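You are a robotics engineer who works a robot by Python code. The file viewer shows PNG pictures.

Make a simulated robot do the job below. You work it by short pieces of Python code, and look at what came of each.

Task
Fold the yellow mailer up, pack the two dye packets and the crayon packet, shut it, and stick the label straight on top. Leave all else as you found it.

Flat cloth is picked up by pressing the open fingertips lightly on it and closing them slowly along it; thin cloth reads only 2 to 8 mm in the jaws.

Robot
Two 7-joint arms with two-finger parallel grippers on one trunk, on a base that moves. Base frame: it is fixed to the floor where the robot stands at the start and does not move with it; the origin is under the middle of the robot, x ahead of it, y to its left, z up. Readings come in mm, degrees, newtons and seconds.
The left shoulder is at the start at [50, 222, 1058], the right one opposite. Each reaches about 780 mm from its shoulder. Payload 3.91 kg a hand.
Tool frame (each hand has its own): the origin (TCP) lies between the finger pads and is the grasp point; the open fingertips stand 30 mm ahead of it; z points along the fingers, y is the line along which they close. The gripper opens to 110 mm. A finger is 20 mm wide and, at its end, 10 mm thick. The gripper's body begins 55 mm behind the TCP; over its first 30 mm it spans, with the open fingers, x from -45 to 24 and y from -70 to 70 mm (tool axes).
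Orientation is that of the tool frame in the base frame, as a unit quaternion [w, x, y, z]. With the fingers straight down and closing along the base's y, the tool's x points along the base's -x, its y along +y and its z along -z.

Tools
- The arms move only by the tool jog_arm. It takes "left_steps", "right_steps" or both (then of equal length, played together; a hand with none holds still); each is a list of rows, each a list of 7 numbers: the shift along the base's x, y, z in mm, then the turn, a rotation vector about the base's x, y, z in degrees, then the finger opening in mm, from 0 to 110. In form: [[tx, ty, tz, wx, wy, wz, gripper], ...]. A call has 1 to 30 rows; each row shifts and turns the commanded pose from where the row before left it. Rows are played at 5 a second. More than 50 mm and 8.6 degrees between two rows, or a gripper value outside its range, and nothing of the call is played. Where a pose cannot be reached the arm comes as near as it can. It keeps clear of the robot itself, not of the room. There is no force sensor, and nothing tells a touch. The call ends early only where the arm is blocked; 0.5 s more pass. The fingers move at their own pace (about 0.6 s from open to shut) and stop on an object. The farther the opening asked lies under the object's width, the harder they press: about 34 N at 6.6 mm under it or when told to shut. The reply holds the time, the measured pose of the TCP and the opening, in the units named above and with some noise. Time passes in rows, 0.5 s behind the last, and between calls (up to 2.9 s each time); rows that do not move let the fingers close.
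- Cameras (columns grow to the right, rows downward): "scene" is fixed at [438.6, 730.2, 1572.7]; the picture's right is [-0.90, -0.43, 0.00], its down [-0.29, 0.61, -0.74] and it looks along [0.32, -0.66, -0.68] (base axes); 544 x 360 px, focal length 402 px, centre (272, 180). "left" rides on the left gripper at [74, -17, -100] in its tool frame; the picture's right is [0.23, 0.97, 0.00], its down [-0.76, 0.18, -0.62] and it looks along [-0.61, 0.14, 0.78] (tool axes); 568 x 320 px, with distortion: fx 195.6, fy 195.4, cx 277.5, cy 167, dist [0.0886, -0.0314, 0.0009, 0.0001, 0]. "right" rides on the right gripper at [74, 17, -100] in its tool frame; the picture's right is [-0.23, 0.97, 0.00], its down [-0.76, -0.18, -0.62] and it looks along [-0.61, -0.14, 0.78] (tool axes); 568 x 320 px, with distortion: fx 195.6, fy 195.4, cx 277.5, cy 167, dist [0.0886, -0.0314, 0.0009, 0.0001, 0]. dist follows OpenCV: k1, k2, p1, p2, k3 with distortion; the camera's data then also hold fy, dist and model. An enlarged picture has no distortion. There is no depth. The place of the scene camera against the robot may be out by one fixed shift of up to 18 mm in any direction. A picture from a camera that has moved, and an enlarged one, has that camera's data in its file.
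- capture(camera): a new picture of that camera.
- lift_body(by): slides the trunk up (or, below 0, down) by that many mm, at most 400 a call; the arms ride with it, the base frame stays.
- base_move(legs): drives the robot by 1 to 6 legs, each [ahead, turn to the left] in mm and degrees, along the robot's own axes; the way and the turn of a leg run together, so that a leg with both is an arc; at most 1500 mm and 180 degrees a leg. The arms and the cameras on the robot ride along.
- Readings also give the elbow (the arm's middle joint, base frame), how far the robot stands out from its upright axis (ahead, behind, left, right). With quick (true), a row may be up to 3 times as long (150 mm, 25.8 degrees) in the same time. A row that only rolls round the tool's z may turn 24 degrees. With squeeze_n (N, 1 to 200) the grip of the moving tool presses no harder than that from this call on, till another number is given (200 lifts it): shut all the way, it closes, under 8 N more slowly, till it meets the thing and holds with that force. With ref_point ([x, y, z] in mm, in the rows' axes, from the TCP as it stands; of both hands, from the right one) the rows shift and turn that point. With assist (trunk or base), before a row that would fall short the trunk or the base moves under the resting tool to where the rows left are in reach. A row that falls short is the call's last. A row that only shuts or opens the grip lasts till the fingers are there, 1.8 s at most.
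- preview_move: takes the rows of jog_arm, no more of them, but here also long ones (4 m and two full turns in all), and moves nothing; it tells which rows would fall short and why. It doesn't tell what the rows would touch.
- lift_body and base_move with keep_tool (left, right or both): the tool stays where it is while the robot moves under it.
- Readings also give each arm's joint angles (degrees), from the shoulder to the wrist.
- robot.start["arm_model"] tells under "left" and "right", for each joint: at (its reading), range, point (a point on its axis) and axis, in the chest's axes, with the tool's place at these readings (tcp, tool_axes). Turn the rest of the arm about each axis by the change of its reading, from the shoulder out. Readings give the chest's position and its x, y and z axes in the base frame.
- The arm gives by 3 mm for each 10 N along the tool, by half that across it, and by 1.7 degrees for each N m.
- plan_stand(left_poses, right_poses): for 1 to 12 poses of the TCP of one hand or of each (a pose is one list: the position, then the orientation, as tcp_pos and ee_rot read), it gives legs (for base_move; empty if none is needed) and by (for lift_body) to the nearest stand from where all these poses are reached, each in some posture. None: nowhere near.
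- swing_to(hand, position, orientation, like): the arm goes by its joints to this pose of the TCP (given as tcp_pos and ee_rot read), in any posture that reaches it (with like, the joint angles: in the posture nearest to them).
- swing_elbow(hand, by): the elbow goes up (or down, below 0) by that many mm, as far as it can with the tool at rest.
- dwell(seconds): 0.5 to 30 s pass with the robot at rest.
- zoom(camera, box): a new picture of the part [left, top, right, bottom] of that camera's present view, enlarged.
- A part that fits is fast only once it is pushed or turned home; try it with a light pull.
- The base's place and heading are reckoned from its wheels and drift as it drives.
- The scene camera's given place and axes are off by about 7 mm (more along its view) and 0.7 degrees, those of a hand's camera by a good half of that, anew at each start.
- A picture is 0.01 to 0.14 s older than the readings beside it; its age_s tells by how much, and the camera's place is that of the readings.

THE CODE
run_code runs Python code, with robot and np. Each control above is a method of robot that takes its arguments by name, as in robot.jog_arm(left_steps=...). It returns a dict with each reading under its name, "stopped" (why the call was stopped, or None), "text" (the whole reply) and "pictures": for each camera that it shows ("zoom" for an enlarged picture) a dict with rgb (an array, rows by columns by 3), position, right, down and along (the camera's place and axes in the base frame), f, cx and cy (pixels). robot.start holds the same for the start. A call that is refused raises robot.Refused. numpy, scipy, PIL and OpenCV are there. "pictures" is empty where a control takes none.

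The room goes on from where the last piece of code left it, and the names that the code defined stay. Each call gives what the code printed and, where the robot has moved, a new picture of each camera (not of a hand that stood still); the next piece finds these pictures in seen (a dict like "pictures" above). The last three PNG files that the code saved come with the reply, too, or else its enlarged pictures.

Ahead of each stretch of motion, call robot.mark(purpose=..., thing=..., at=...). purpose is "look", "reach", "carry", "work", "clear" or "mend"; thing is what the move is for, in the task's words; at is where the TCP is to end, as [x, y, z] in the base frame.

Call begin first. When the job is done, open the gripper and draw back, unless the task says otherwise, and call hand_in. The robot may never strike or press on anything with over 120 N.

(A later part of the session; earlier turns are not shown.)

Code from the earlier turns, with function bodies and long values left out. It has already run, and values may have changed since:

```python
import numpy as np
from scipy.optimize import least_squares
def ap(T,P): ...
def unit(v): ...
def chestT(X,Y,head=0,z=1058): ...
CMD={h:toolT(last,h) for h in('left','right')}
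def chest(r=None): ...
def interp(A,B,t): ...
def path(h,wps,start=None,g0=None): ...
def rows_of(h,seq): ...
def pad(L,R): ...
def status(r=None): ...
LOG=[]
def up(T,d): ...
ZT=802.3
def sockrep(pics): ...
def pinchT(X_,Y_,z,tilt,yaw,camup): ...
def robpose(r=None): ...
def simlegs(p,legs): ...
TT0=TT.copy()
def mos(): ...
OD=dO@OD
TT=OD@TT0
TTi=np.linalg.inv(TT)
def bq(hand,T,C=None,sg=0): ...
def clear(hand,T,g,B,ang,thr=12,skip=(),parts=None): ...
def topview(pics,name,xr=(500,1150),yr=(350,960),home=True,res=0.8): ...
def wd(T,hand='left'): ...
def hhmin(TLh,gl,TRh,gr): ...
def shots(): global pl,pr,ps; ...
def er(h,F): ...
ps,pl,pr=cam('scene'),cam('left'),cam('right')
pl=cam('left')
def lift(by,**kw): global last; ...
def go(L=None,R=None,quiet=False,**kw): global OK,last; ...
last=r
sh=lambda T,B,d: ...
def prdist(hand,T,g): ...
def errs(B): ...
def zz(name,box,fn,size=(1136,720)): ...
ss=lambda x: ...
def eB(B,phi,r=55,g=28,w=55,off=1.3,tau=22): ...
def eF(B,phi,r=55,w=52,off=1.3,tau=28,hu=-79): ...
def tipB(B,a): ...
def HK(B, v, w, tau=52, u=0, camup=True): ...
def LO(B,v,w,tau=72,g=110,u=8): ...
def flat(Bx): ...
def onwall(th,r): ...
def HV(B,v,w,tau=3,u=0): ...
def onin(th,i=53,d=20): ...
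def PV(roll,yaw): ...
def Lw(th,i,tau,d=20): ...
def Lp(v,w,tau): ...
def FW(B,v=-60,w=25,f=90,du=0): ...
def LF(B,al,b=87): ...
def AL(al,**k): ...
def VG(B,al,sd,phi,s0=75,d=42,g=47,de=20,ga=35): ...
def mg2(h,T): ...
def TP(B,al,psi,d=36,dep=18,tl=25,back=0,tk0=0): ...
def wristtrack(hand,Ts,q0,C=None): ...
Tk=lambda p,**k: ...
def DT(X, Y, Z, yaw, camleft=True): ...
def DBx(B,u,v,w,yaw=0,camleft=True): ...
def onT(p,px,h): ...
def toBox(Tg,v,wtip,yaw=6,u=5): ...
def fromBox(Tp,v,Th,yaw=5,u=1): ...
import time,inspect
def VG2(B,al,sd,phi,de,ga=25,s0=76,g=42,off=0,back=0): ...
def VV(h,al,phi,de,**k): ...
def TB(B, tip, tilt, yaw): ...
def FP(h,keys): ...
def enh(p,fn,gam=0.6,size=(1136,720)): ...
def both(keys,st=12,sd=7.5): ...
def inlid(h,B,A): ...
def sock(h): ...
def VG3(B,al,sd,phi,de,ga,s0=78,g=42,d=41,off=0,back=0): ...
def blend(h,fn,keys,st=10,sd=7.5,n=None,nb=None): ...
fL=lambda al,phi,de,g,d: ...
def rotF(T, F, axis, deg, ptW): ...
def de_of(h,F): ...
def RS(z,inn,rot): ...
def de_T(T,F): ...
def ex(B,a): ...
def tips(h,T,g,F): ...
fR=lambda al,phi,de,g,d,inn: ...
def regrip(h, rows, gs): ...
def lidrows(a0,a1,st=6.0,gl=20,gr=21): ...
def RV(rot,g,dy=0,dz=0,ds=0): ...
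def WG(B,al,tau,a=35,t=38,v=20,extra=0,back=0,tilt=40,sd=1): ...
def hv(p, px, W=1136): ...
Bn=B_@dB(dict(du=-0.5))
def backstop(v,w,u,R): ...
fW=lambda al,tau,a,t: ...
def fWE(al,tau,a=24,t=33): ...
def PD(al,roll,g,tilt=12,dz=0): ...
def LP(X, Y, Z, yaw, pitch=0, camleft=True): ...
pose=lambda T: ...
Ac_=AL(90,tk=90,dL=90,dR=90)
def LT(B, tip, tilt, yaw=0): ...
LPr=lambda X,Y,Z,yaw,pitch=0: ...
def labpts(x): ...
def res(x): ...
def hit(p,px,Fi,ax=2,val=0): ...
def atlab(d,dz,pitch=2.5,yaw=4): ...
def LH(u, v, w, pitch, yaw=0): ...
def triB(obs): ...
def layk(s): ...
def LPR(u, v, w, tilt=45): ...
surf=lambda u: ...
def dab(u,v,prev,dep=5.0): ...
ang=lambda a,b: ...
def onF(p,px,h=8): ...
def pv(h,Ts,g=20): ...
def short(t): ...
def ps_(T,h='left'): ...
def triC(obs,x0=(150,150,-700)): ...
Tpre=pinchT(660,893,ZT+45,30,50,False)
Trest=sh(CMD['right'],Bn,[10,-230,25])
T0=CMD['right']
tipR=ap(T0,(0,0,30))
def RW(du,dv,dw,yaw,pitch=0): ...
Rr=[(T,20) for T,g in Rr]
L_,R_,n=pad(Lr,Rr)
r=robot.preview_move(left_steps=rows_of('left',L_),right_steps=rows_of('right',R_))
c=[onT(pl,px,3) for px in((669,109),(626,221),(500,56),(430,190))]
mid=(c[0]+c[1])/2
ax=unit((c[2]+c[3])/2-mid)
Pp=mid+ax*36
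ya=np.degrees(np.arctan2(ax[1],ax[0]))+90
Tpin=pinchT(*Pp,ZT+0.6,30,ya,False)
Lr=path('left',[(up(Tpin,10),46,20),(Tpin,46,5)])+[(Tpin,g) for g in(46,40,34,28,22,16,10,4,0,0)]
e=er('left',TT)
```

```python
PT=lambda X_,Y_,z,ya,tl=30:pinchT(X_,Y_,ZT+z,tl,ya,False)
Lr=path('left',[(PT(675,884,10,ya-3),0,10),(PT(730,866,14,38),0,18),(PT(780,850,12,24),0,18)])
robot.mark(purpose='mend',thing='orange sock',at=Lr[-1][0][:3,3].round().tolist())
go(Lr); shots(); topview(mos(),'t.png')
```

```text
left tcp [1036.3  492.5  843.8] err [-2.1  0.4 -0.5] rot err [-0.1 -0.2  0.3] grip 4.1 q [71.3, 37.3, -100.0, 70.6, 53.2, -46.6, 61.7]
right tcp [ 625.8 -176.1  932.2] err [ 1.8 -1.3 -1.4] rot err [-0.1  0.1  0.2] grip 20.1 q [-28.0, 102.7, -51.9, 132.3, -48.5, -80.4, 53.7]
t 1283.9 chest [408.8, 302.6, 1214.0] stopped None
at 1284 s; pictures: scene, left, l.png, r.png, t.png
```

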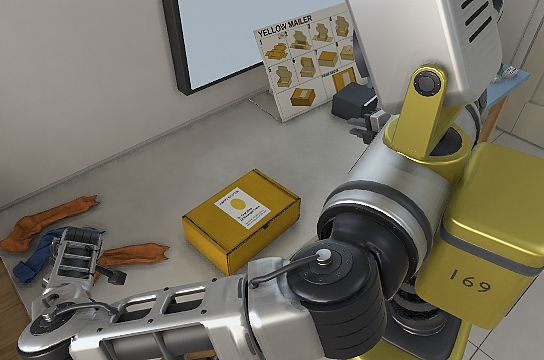

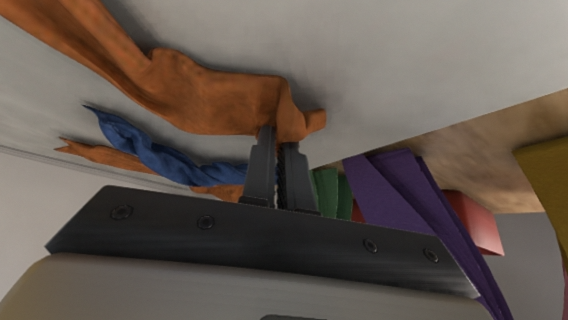

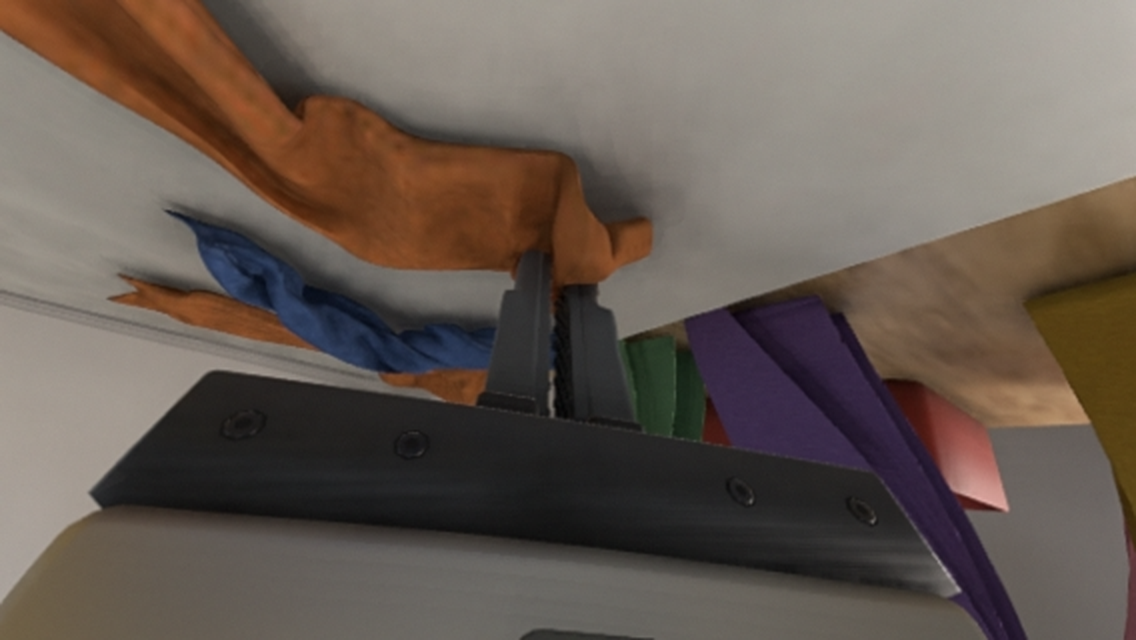

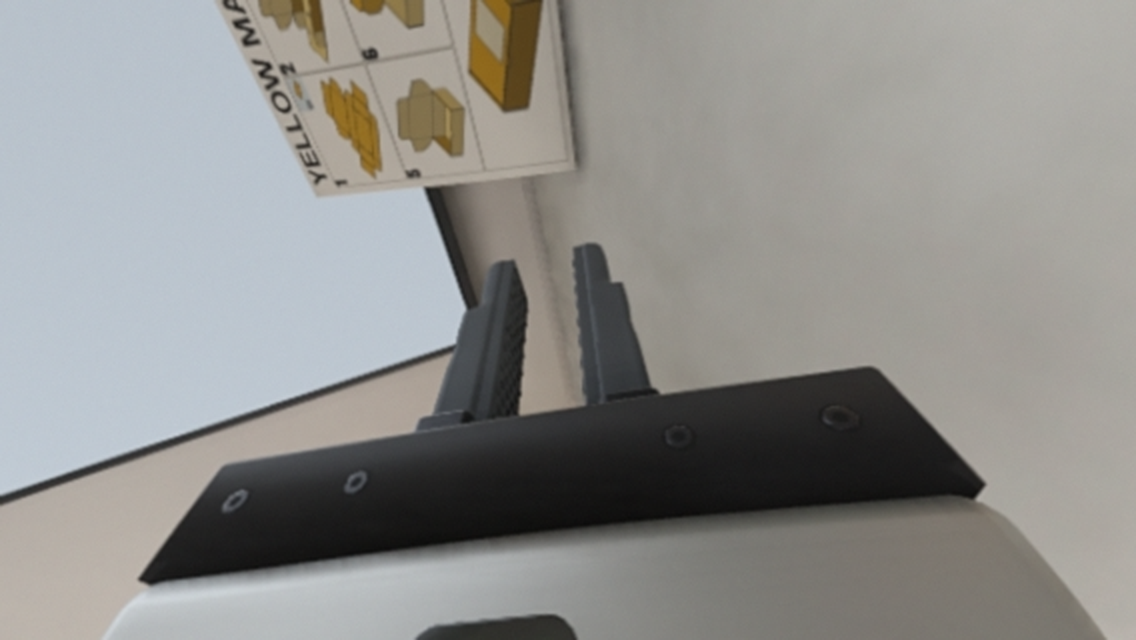

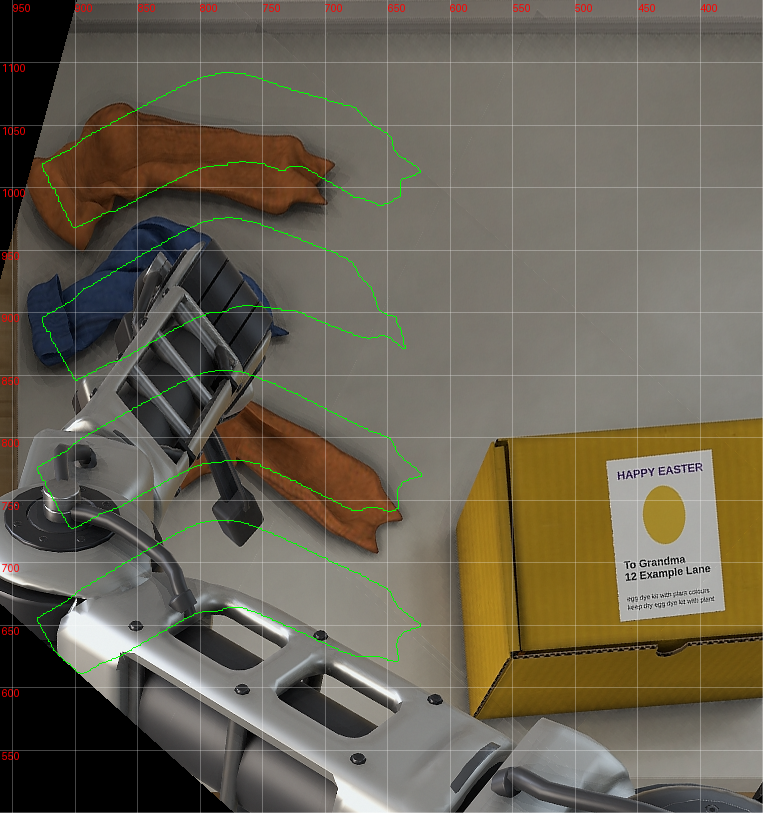

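```python
Lr=path('left',[(PT(790,862,5,20),0,10)])+[(PT(790,862,3,20),g) for g in(12,26,40)]+[(PT(788,862,20,20),44),(PT(775,862,55,20),44)]
robot.mark(purpose='mend',thing='orange sock',at=Lr[-1][0][:3,3].round().tolist())
go(Lr); shots()
X0,Y0,h0=robpose()
for st in((128,431,-35),(140,470,-45)):
    for z in(1216,758.5):
        C=chestT(*st,z=z); print(st,z,ap(np.linalg.inv(C),ap(TT,(455,625,0))).round())
    for camup in(True,False):
        for tl,ya in((12,5),(5,5),(12,-20)):
            T=pinchT(455,630,1,tl,ya,camup); print('   ',camup,tl,ya,bq('left',T,C,-1),bq('left',T,C,1),round(np.linalg.norm(ap(T,(0,0,-190))-ap(C,(50,222.2,0)))))
```

```text
left tcp [1035.   505.1  888.6] err [-3.3 -0.4  1.3] rot err [-0.1 -0.2  0. ] grip 44.3 q [76.1, 42.9, -99.7, 76.9, 58.3, -48.1, 54.2]
right tcp [ 625.8 -176.3  932. ] err [ 1.8 -1.5 -1.6] rot err [-0.1  0.1  0.2] grip 20.1 q [-28.1, 102.2, -51.8, 131.9, -48.6, -80.2, 53.5]
t 1285.8 chest [409.7, 301.6, 1216.9] stopped None
(128, 431, -35) 1216 [  157.   346. -1216.]
(128, 431, -35) 758.5 [ 157.  346. -758.]
    True 12 5 (35, [16, 32, -112, 45, -6, -21, -26]) None 556
    True 5 5 (35, [18, 32, -112, 43, 15, -11, -47]) (15, [1, 32, -65, 43, -148, 18, 78]) 560
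    True 12 -20 (35, [15, 33, -112, 44, -25, -17, -32]) (11, [-15, 11, 6, 44, -153, 21, -12]) 557
    False 12 5 (29, [12, 33, -100, 45, -5, -20, 143]) None 556
    False 5 5 (35, [18, 32, -112, 43, 15, -11, 133]) (15, [1, 32, -65, 43, -148, 18, -102]) 560
    False 12 -20 (37, [11, 34, -100, 44, -22, -15, 135]) (11, [23, 29, -134, 44, 153, 20, -11]) 557
(140, 470, -45) 1216 [  113.   332. -1216.]
(140, 470, -45) 758.5 [ 113.  332. -758.]
    True 12 5 (35, [13, 32, -112, 50, -8, -27, -14]) None 548
    True 5 5 (35, [14, 34, -112, 48, 0, -17, -22]) (2, [-15, 25, -32, 48, -161, 23, 71]) 551
    True 12 -20 (35, [12, 33, -111, 49, -23, -24, -25]) (7, [7, 34, -100, 49, 157, 22, 145]) 550
    False 12 5 (25, [3, 33, -88, 50, -9, -26, 146]) None 548
    False 5 5 (28, [10, 35, -100, 48, 5, -17, 143]) (2, [-15, 25, -32, 48, -161, 23, -109]) 551
    False 12 -20 (27, [7, 34, -100, 49, -23, -22, 145]) (7, [7, 34, -100, 49, 157, 22, -35]) 550
at 1286 s; pictures: scene, left, s.png, l.png, r.png
```

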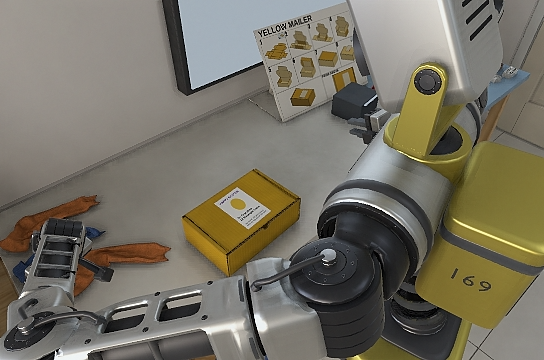

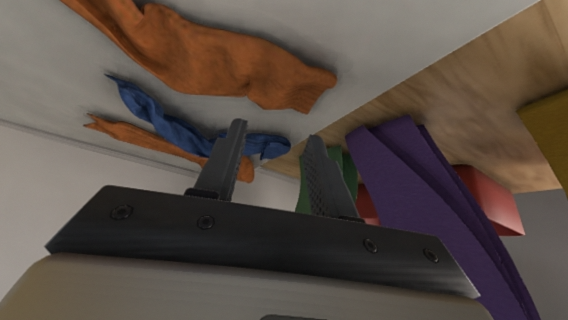

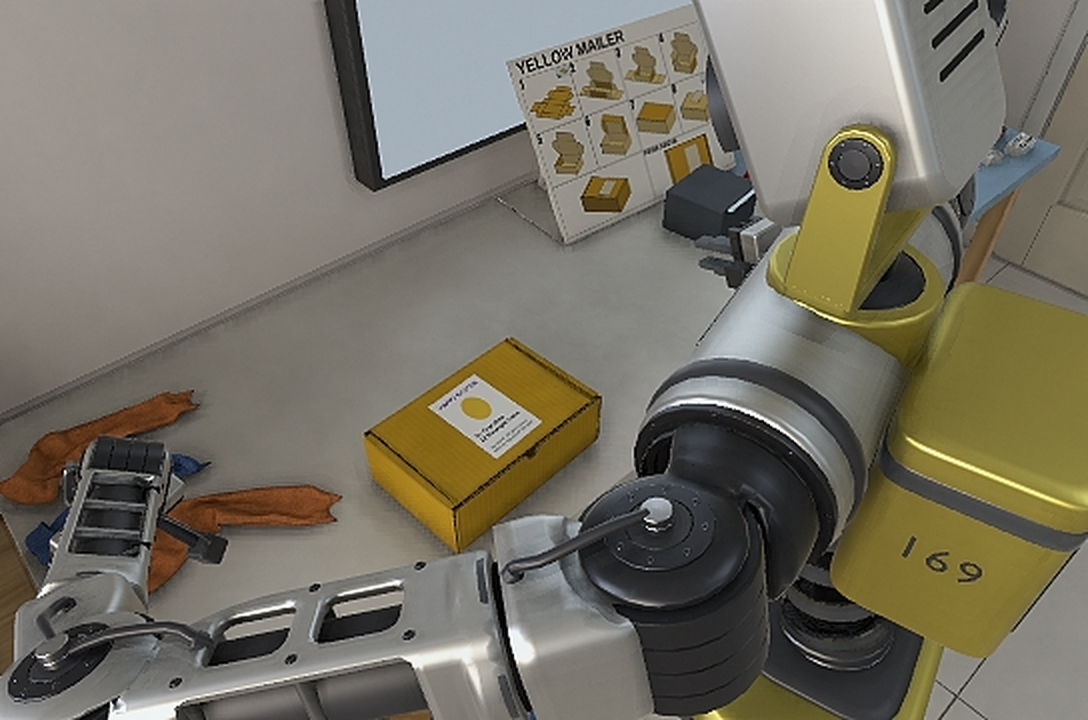

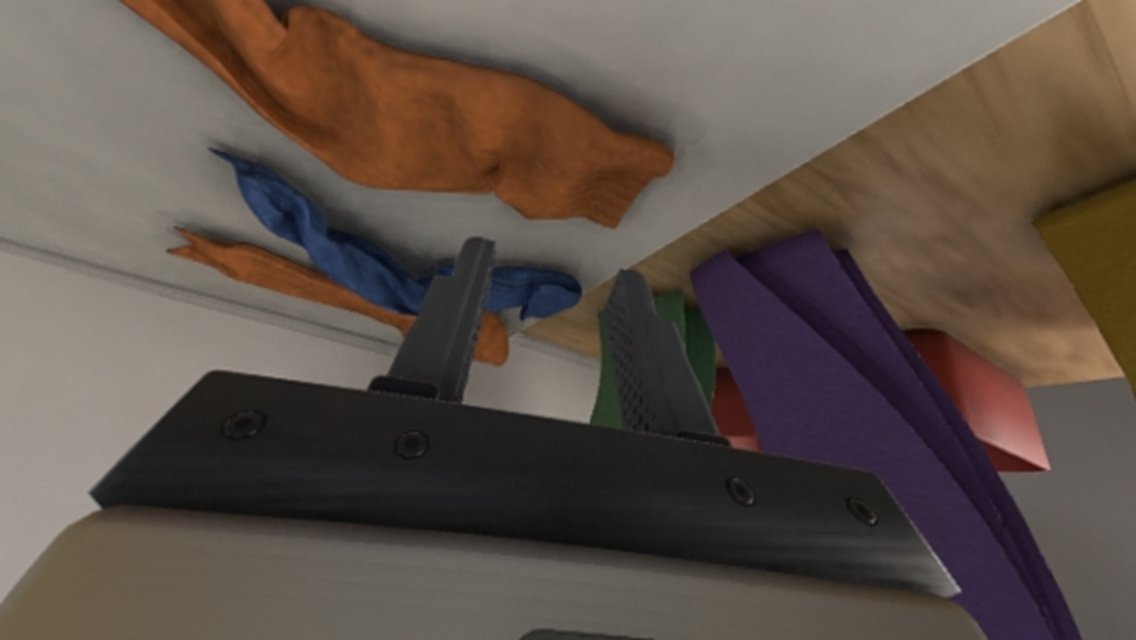

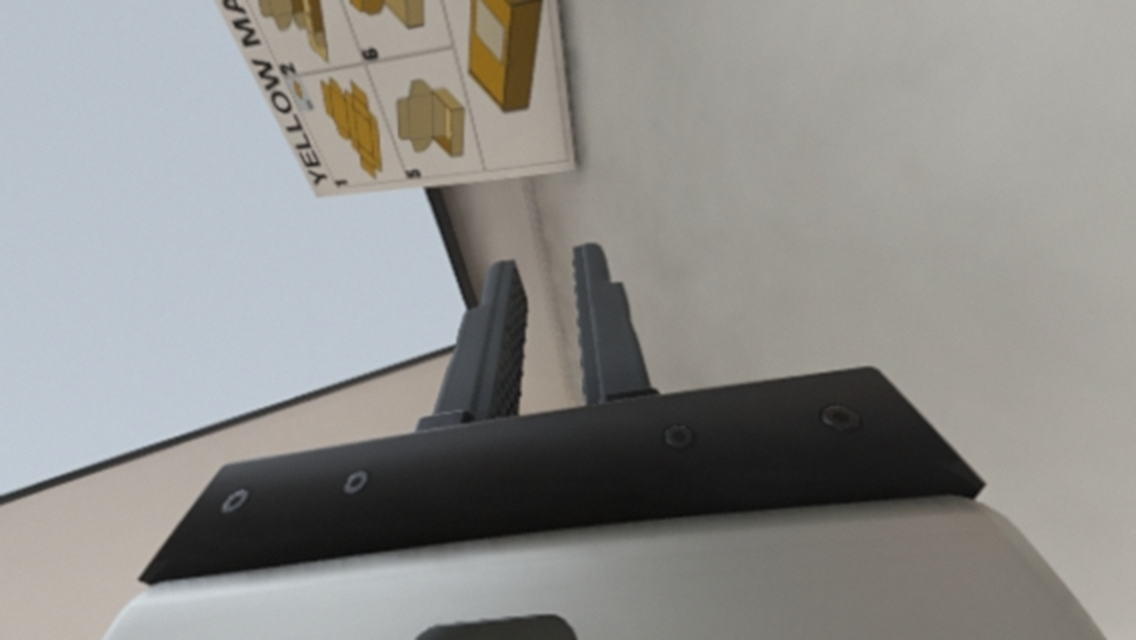

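```python
ST=(112,425,-40); Cf=chestT(*ST,z=758.5)
T=pinchT(455,635,1,15,5,False); print(ap(np.linalg.inv(Cf),ap(TT,(455,635,0))).round(),bq('left',T,Cf,-1),round(np.linalg.norm(ap(T,(0,0,-190))-ap(Cf,(50,222.2,0)))))
Th_rel=np.linalg.inv(Cf)@pinchT(420,635,130,15,5,False); Th=chest()@Th_rel; print(ap(TTi,Th[:3,3]).round(),bq('left',Th,sg=-1))
Lr=path('left',[(PT(640,880,85,35,30),44,46,8),(PT(490,880,60,48,28),44,46,8),(PT(415,865,-90,55,24),44,46,8),(Th,44,46,8)])
print(len(Lr),[c for T,g in Lr for c in clear('left',T,g,Bn,Ac_,30)],[round(wd(T)) for T,g in Lr])
print(pv('left',[T for T,g in Lr],44))
s_=least_squares(lambda x:np.array(simlegs(robpose(),[[x[0],x[1]],[0,x[2]]]))-ST,[-160,-21,-34]); LEG=[[float(s_.x[0]),float(s_.x[1])],[0,float(s_.x[2])]]; print(LEG)
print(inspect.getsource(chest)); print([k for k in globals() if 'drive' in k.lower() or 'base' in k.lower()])
```

```text
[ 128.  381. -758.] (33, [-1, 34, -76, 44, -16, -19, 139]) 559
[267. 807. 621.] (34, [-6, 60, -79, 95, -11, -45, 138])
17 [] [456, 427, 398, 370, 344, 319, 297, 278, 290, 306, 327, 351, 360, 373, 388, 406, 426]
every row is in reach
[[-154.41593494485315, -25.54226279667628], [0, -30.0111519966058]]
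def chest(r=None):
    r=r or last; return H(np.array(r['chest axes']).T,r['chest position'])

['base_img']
at 1286 s; pictures: scene
```

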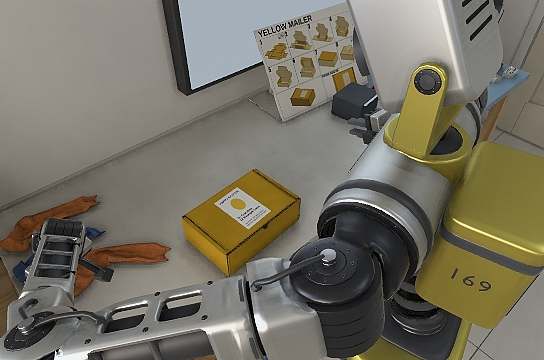

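```python
robot.mark(purpose='mend',thing='blue sock on the floor',at=Th[:3,3].round().tolist())
go(Lr); shots(); pics=mos(); topview(pics,'t.png'); sockrep(pics); print([l for l in last['text'].split('\n') if 'stands' in l])
```

```text
left tcp [554.1 646.7 619.3] err [ 0.5 -0.6 -0.7] rot err [-0.1 -0.2 -0.1] grip 44.3 q [19.0, 58.9, -112.6, 95.1, -12.4, -47.6, 155.9]
right tcp [ 625.8 -176.2  932.1] err [ 1.8 -1.4 -1.5] rot err [-0.1  0.1  0.2] grip 20.1 q [-28.0, 102.6, -51.9, 132.2, -48.5, -80.3, 53.7]
t 1289.7 chest [409.4, 301.4, 1215.1] stopped None
orange was [792.  779.6] now [786.8 773.5] shift [-5.2 -6.1] 8.1 turn 13.0 area 19753 16808 Y range 639.0 906.0
blue was [916.5 790. ] now [918.9 847.3] shift [ 2.4 57.3] 57.3 turn -4.2 area 17687 10061 Y range 732.0 938.0
orange was [1034.   779.8] now [1014.9  827.1] shift [-19.1  47.3] 51.0 turn 1.3 area 19037 14643 Y range 694.0 938.0
['stands out: [308.0, 293.0, 536.0, 582.0]']
at 1290 s; pictures: scene, left, l.png, r.png, t.png
```

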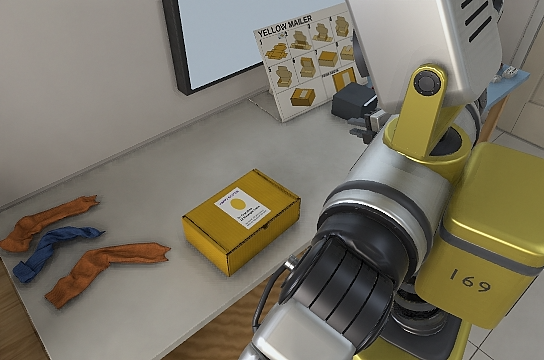

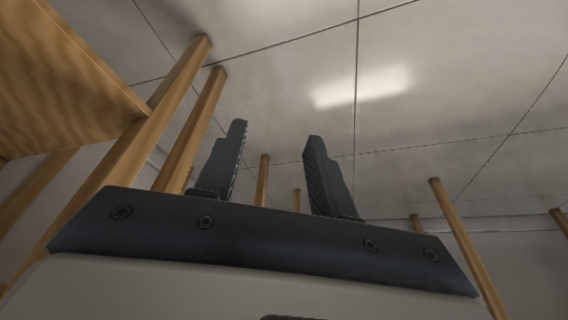

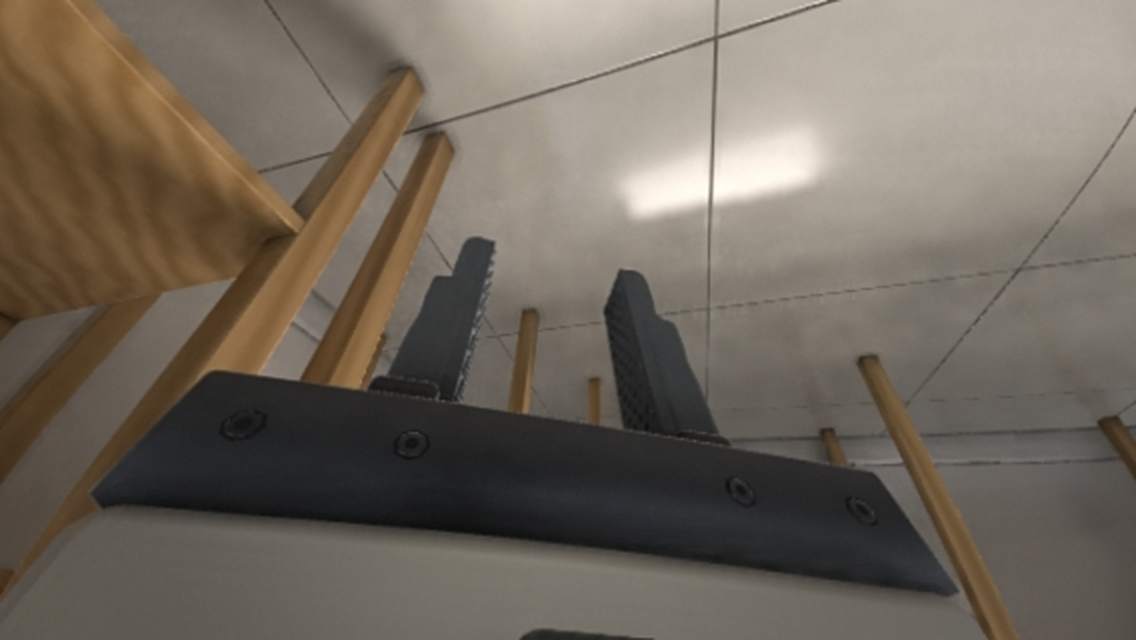

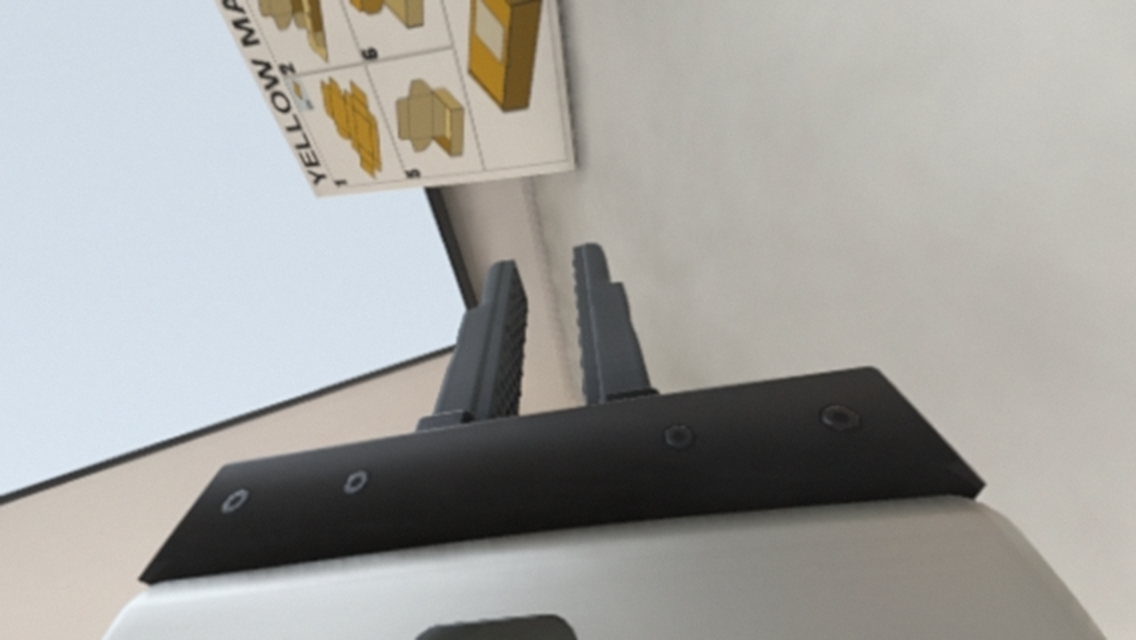

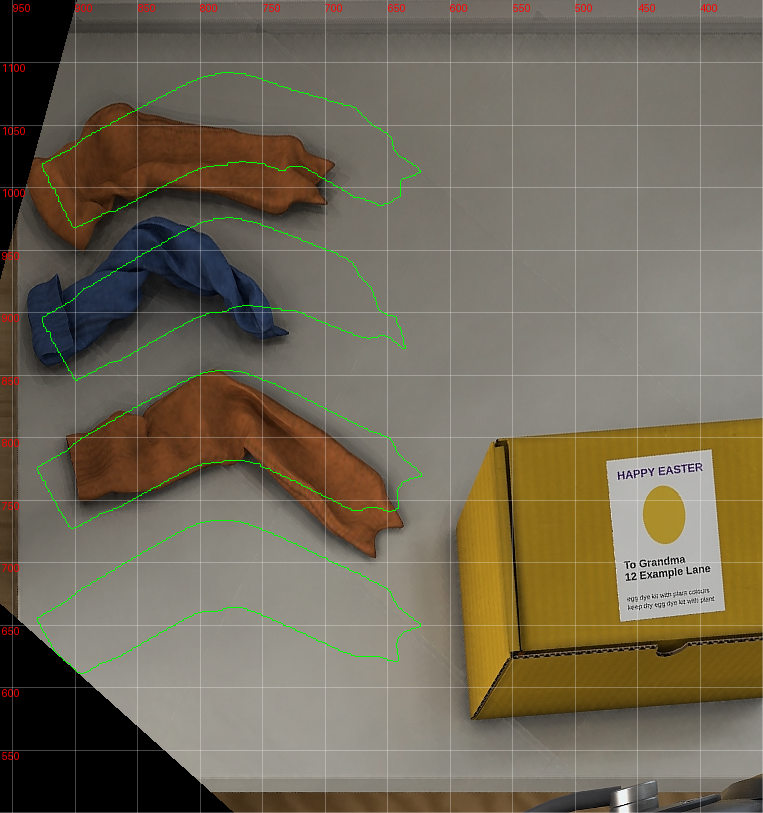

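```python
def drive(legs,**kw):
    global last
    C0=chest(); r=robot.base_move(legs=legs,**kw); last=r; LOG.append(r); dC=chest()@np.linalg.inv(C0)
    for h in('left','right'):
        if kw.get('keep_tool') not in(h,'both'): CMD[h]=dC@CMD[h]
    status(); print(np.round(robpose(),1),[l for l in r['text'].split('\n') if 'stands' in l or 'stop' in l or 'bump' in l]); return r
robot.mark(purpose='mend',thing='blue sock on the floor',at=(chestT(*ST,z=chest()[2,3])@Th_rel)[:3,3].round().tolist())
drive([[round(a,1) for a in l] for l in LEG]); shots()
```

```text
left tcp [628.4 430.6 619.6] err [-0.5 -0.1  0.3] rot err [-0.3  0.  -0.2] grip 44.3 q [19.0, 58.9, -112.5, 95.1, -12.2, -47.6, 155.7]
right tcp [ -7.5 -94.5 932.5] err [ 1.2 -1.5 -0.5] rot err [-0.  -0.   0.2] grip 20.1 q [-28.0, 102.6, -51.9, 132.3, -48.5, -80.4, 53.6]
t 1299.6 chest [262.2, 353.6, 1214.5] stopped None
[108.8 424.5 -39.9] ['stands out: [308.0, 293.0, 536.0, 582.0]']
at 1300 s; pictures: scene, right, left, s.png, l.png, r.png
```

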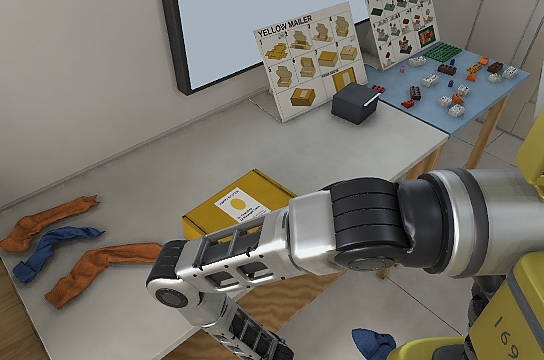

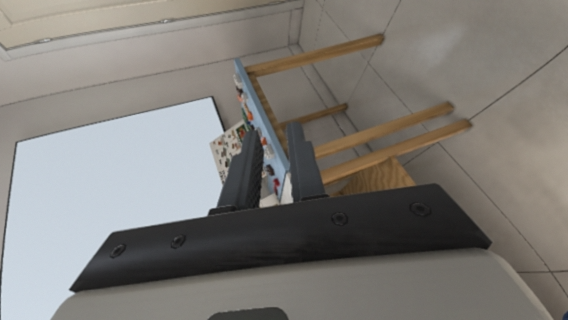

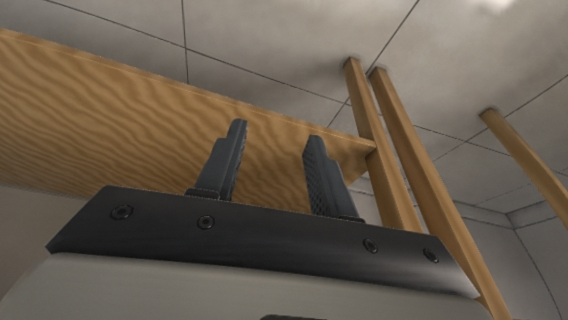

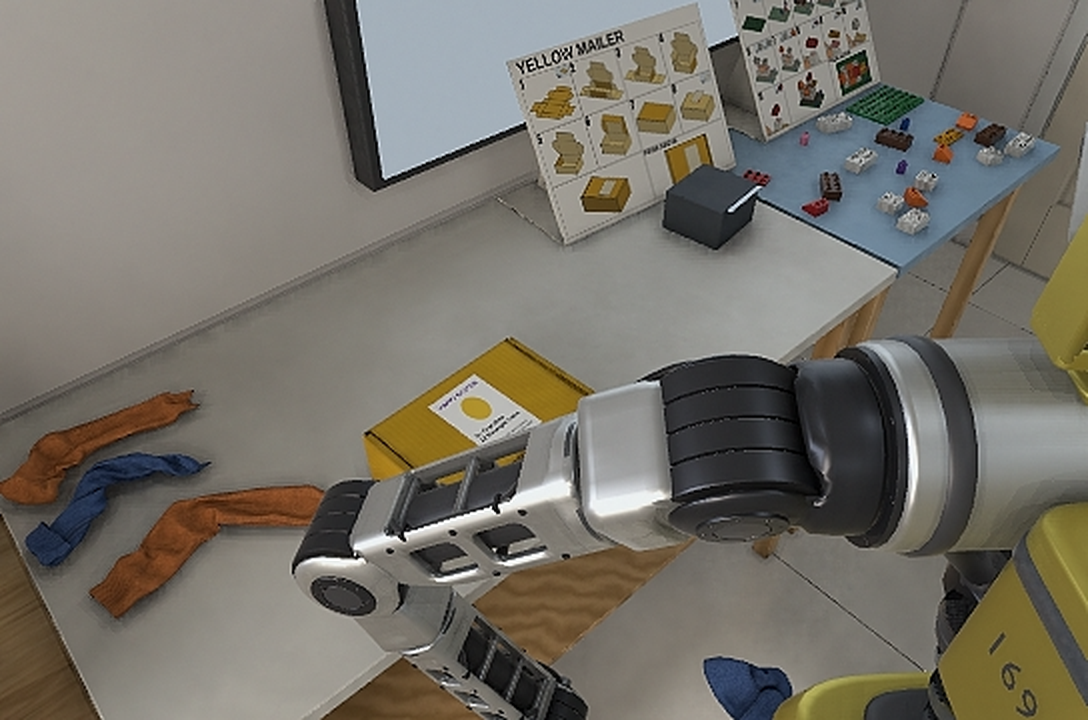

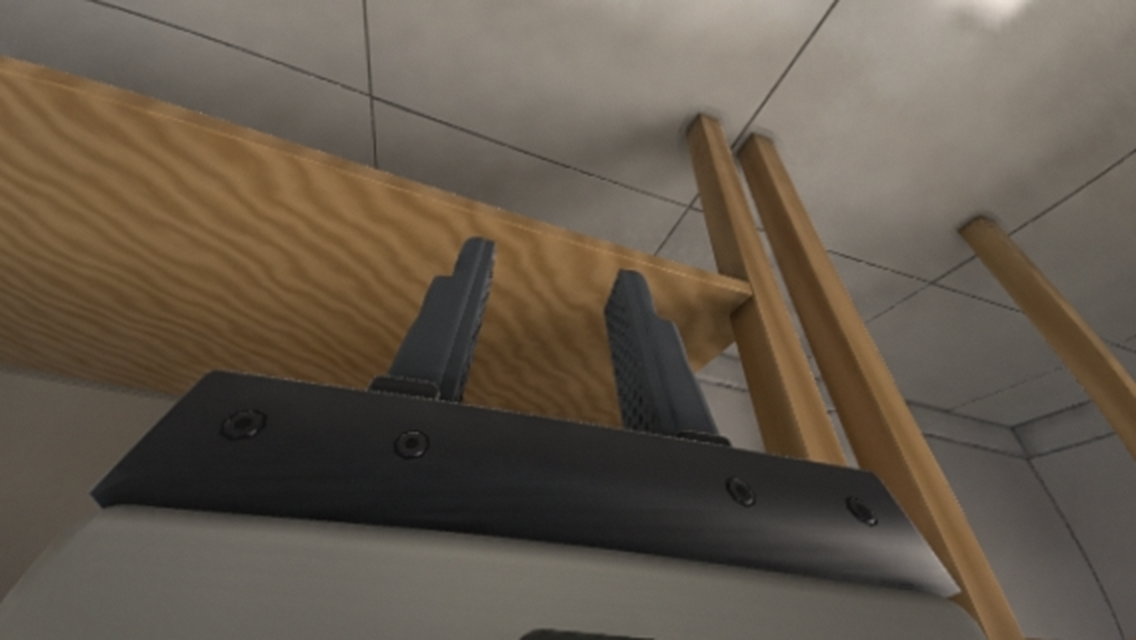

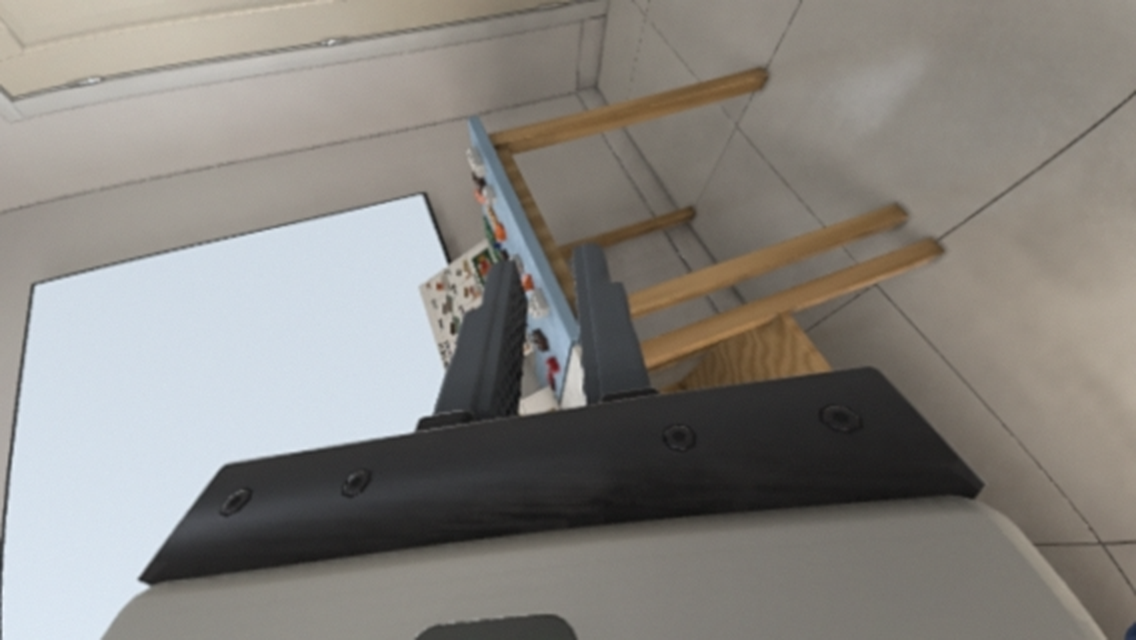

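```python
import time, inspect
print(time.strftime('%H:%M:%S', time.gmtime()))
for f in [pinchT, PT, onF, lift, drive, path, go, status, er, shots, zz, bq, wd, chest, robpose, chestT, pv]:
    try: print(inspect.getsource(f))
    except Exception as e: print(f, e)
print(last.keys())
ps,pl,pr=shots()
```

```text
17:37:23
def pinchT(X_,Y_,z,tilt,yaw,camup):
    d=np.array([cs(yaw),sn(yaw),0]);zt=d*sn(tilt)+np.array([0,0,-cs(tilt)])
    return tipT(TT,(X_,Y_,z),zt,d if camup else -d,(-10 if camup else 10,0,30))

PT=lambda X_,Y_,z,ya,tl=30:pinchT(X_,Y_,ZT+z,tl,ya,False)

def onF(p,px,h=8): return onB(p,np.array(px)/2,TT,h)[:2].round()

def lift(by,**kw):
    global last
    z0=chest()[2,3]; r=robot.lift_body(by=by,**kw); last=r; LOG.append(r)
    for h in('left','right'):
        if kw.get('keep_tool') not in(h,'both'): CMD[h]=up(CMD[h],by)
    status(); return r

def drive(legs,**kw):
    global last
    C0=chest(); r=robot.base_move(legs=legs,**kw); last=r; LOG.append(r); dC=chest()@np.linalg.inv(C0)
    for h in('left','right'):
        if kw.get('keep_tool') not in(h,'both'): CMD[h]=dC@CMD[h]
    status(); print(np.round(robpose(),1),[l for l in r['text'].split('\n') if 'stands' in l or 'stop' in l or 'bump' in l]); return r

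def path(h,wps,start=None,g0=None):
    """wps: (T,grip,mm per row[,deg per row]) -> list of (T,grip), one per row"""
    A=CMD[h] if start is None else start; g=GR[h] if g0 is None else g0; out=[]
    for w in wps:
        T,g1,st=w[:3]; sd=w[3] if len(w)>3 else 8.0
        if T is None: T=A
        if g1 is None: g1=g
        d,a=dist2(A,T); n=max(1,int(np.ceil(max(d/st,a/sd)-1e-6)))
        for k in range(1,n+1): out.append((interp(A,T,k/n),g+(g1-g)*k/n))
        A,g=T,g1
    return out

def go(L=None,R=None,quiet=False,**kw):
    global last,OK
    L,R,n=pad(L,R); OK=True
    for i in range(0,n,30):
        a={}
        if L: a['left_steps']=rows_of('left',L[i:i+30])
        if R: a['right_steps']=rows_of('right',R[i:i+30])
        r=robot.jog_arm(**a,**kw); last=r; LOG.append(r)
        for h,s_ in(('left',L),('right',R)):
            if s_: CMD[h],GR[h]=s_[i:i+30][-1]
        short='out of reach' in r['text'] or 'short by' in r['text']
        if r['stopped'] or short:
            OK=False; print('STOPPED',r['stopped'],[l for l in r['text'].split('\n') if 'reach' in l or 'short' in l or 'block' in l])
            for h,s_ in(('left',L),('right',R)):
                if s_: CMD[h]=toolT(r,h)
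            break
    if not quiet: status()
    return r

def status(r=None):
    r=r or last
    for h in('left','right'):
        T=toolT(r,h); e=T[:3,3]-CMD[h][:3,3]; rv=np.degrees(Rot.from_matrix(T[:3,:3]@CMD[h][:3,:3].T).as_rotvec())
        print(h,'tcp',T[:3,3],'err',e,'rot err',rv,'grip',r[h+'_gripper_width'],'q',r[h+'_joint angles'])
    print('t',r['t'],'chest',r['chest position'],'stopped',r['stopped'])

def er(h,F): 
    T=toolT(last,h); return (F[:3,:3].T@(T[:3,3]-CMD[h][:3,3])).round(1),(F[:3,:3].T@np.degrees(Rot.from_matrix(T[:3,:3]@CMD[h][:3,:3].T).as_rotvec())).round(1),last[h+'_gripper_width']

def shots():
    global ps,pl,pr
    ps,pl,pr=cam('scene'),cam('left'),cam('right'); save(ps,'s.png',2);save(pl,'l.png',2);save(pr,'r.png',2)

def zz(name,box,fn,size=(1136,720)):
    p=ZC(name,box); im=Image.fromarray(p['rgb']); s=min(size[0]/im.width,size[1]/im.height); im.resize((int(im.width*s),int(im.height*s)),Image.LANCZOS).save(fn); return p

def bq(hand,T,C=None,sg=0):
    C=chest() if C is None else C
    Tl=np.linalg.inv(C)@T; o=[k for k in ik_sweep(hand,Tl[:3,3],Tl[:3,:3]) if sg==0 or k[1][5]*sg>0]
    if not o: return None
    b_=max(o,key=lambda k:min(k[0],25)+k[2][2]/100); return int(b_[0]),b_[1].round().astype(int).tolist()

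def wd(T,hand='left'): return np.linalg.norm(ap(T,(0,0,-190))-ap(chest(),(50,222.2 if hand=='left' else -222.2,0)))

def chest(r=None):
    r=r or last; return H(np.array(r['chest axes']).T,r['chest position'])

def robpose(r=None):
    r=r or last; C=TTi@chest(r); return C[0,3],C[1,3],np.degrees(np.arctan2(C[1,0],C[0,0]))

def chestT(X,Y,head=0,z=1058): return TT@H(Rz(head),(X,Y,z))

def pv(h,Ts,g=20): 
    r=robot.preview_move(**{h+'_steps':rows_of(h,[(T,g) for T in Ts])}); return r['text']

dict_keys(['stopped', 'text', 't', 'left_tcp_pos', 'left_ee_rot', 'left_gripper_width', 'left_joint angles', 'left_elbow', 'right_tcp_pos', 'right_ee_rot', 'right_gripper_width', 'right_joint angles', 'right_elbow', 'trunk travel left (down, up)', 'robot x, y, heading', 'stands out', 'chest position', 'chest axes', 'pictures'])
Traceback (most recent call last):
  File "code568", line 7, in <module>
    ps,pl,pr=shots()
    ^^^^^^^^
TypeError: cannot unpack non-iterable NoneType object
at 1300 s; pictures: s.png, l.png, r.png
```

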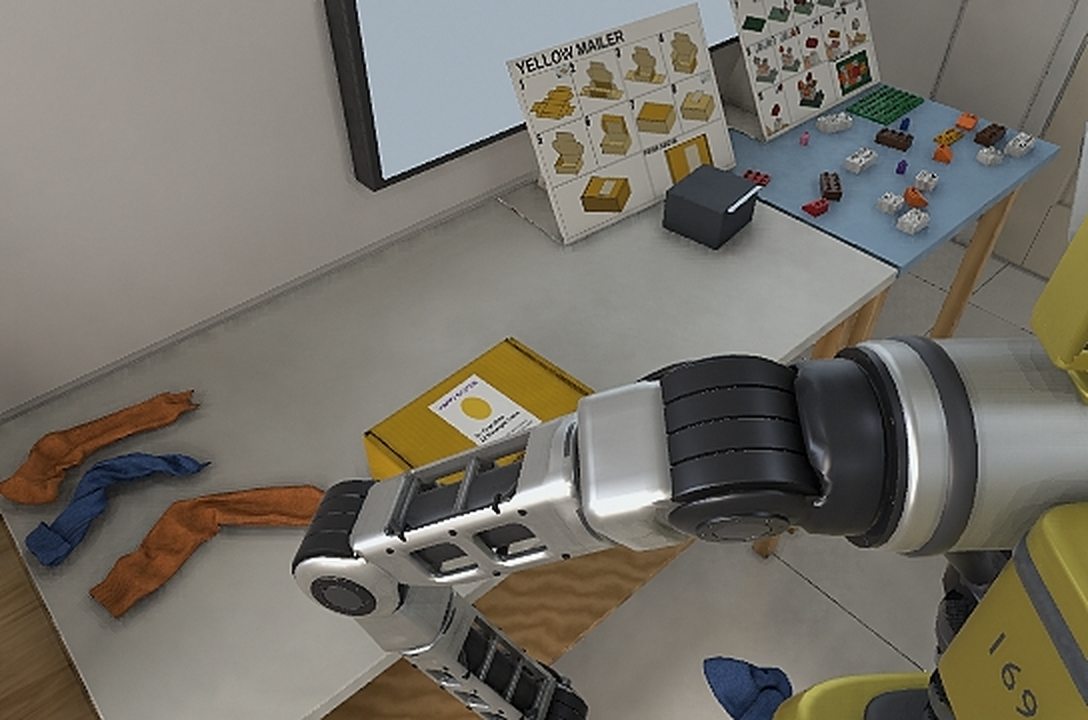

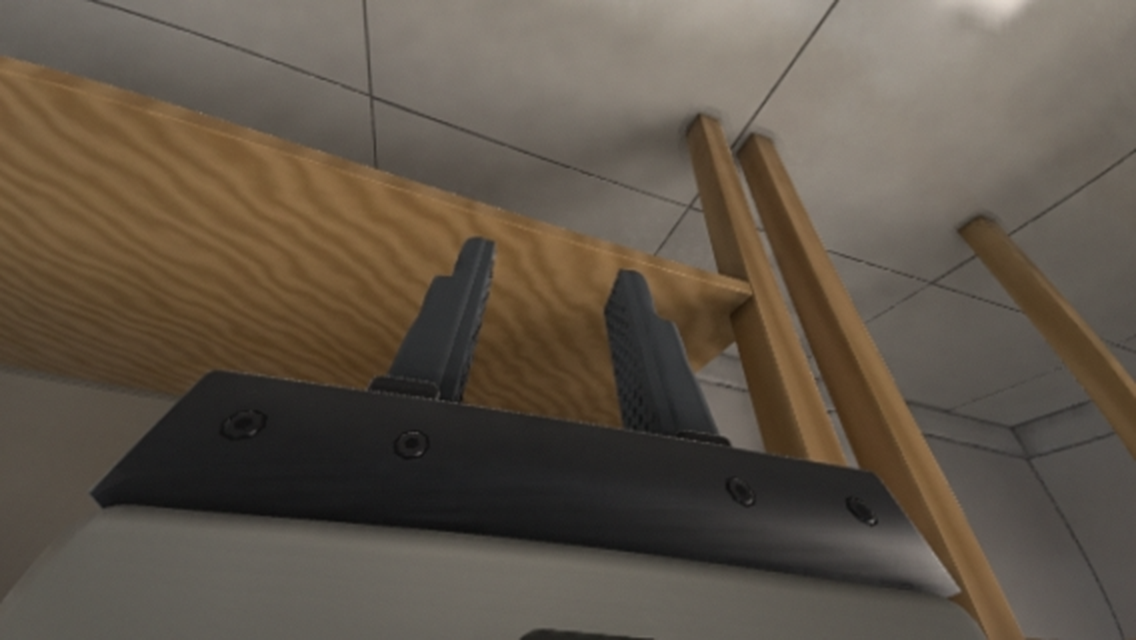

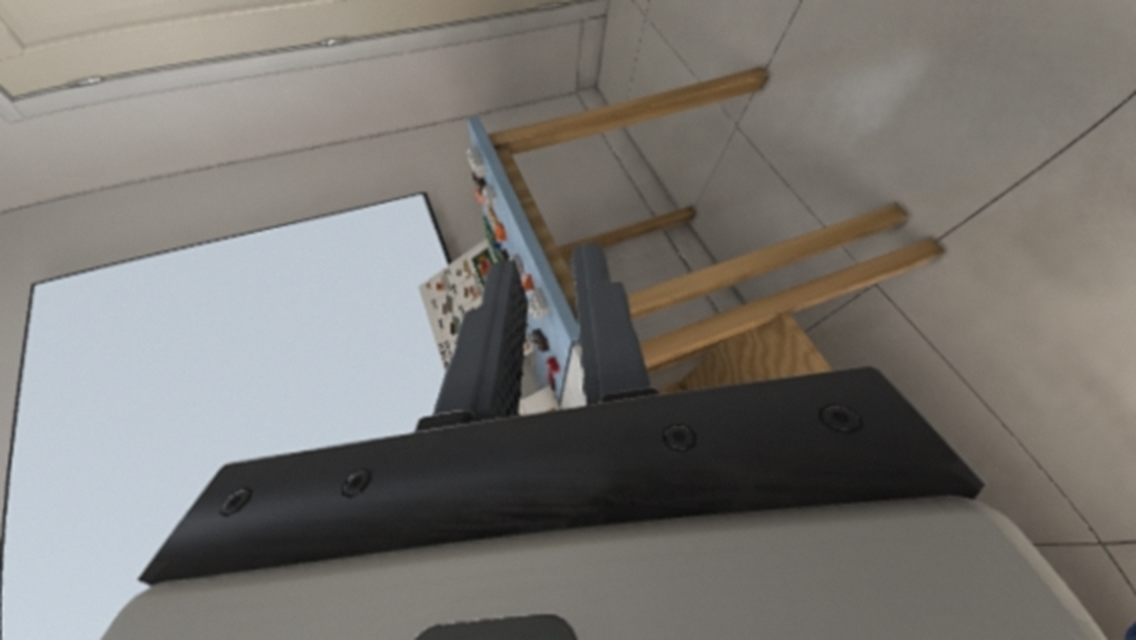

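```python
print('OD',OD.round(3)); print('TT0',TT0.round(3))
for px in [(707,660),(745,660),(790,680),(790,700),(735,718),(770,718)]:
    print(px,onF(ps,px))
print('R',onF(pr,(1132,632)))
print('elbow L',ap(TTi,last['left_elbow']).round(),'R',ap(TTi,last['right_elbow']).round())
print(robpose(), last['stands out'])
print(ap(TTi,pl['position']).round())
zz('scene',[330,300,420,360],'z.png')
```

```text
OD [[ 1.   0.   0.   0.4]
 [-0.   1.   0.   2.2]
 [ 0.   0.   1.  -1. ]
 [ 0.   0.   0.   1. ]]
TT0 [[ 0.9  0.4  0.   0. ]
 [-0.4  0.9 -0.   0. ]
 [-0.   0.   1.   0. ]
 [ 0.   0.   0.   1. ]]
(707, 660) [497.  80.]
(745, 660) [445.  22.]
(790, 680) [359. -12.]
(790, 700) [335.  22.]
(735, 718) [385. 131.]
(770, 718) [340.  80.]
R [750. 544.]
elbow L [ 484.  722. 1052.] R [-159.  -22. 1255.]
(np.float64(108.76236279584835), np.float64(424.523399059564), np.float64(-39.93731883261295)) [308.0, 293.0, 536.0, 582.0]
[323. 610. 697.]
at 1300 s; pictures: z.png
```

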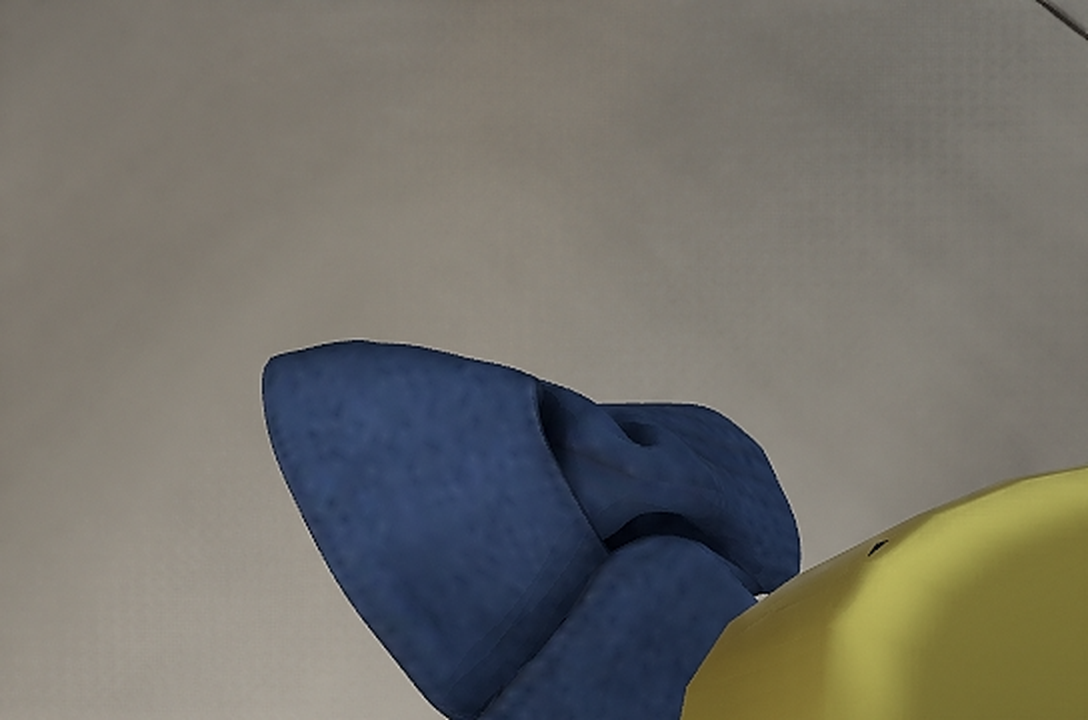

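```python
for px in [(0,0),(280,0),(568,0),(850,0),(1135,0),(0,50),(380,165),(700,120),(760,140),(980,225),(1135,300)]:
    print(px,onF(pl,px,0))
print(len(LOG))
for i in range(len(LOG)-14,len(LOG)):
    r=LOG[i]; print(i,r['t'],np.round(robpose(r)),r['chest position'][2],list(r['pictures'].keys()), ap(TTi,r['left_tcp_pos']).round(), ap(TTi,r['right_tcp_pos']).round())
zz('right',[468,260,568,320],'z.png')
```

```text
(0, 0) [ 757. -182.]
(280, 0) [616. 235.]
(568, 0) [482. 630.]
(850, 0) [360. 987.]
(1135, 0) [ 247. 1323.]
(0, 50) [ 844. -237.]
(380, 165) [837. 365.]
(700, 120) [559. 892.]
(760, 140) [ 553. 1007.]
(980, 225) [ 547. 1523.]
(1135, 300) [ 570. 2054.]
339
325 1257.0 [264. 433.  16.] 1216.7 [] [686. 576. 960.] [602. 466. 920.]
326 1258.7 [264. 433.  16.] 1216.6 [] [687. 576. 961.] [603. 464. 903.]
327 1260.4 [263. 433.  16.] 1216.7 [] [707. 486. 911.] [603. 464. 903.]
328 1262.2 [264. 433.  16.] 1216.7 [] [707. 485. 911.] [594. 394. 935.]
329 1263.3 [264. 433.  16.] 1217.5 [] [662. 482. 908.] [594. 395. 935.]
330 1264.4 [264. 433.  16.] 1217.5 [] [624. 480. 907.] [594. 395. 935.]
331 1270.5 [265. 433.  16.] 1215.6 [] [645. 563. 968.] [594. 394. 935.]
332 1273.2 [264. 432.  16.] 1214.3 [] [657. 889. 879.] [646.  72. 933.]
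333 1274.4 [263. 432.  16.] 1214.2 [] [662. 884. 833.] [646.  72. 933.]
334 1281.5 [263. 432.  16.] 1214.2 [] [663. 883. 833.] [646.  72. 933.]
335 1283.9 [264. 433.  16.] 1214.0 [] [772. 847. 845.] [646.  73. 933.]
336 1285.8 [265. 432.  16.] 1216.9 [] [766. 858. 890.] [646.  72. 933.]
337 1289.7 [265. 432.  16.] 1215.1 [] [267. 807. 620.] [646.  72. 933.]
338 1299.6 [109. 425. -40.] 1214.5 [] [418. 635. 621.] [ 29. -92. 933.]
at 1300 s; pictures: z.png
```

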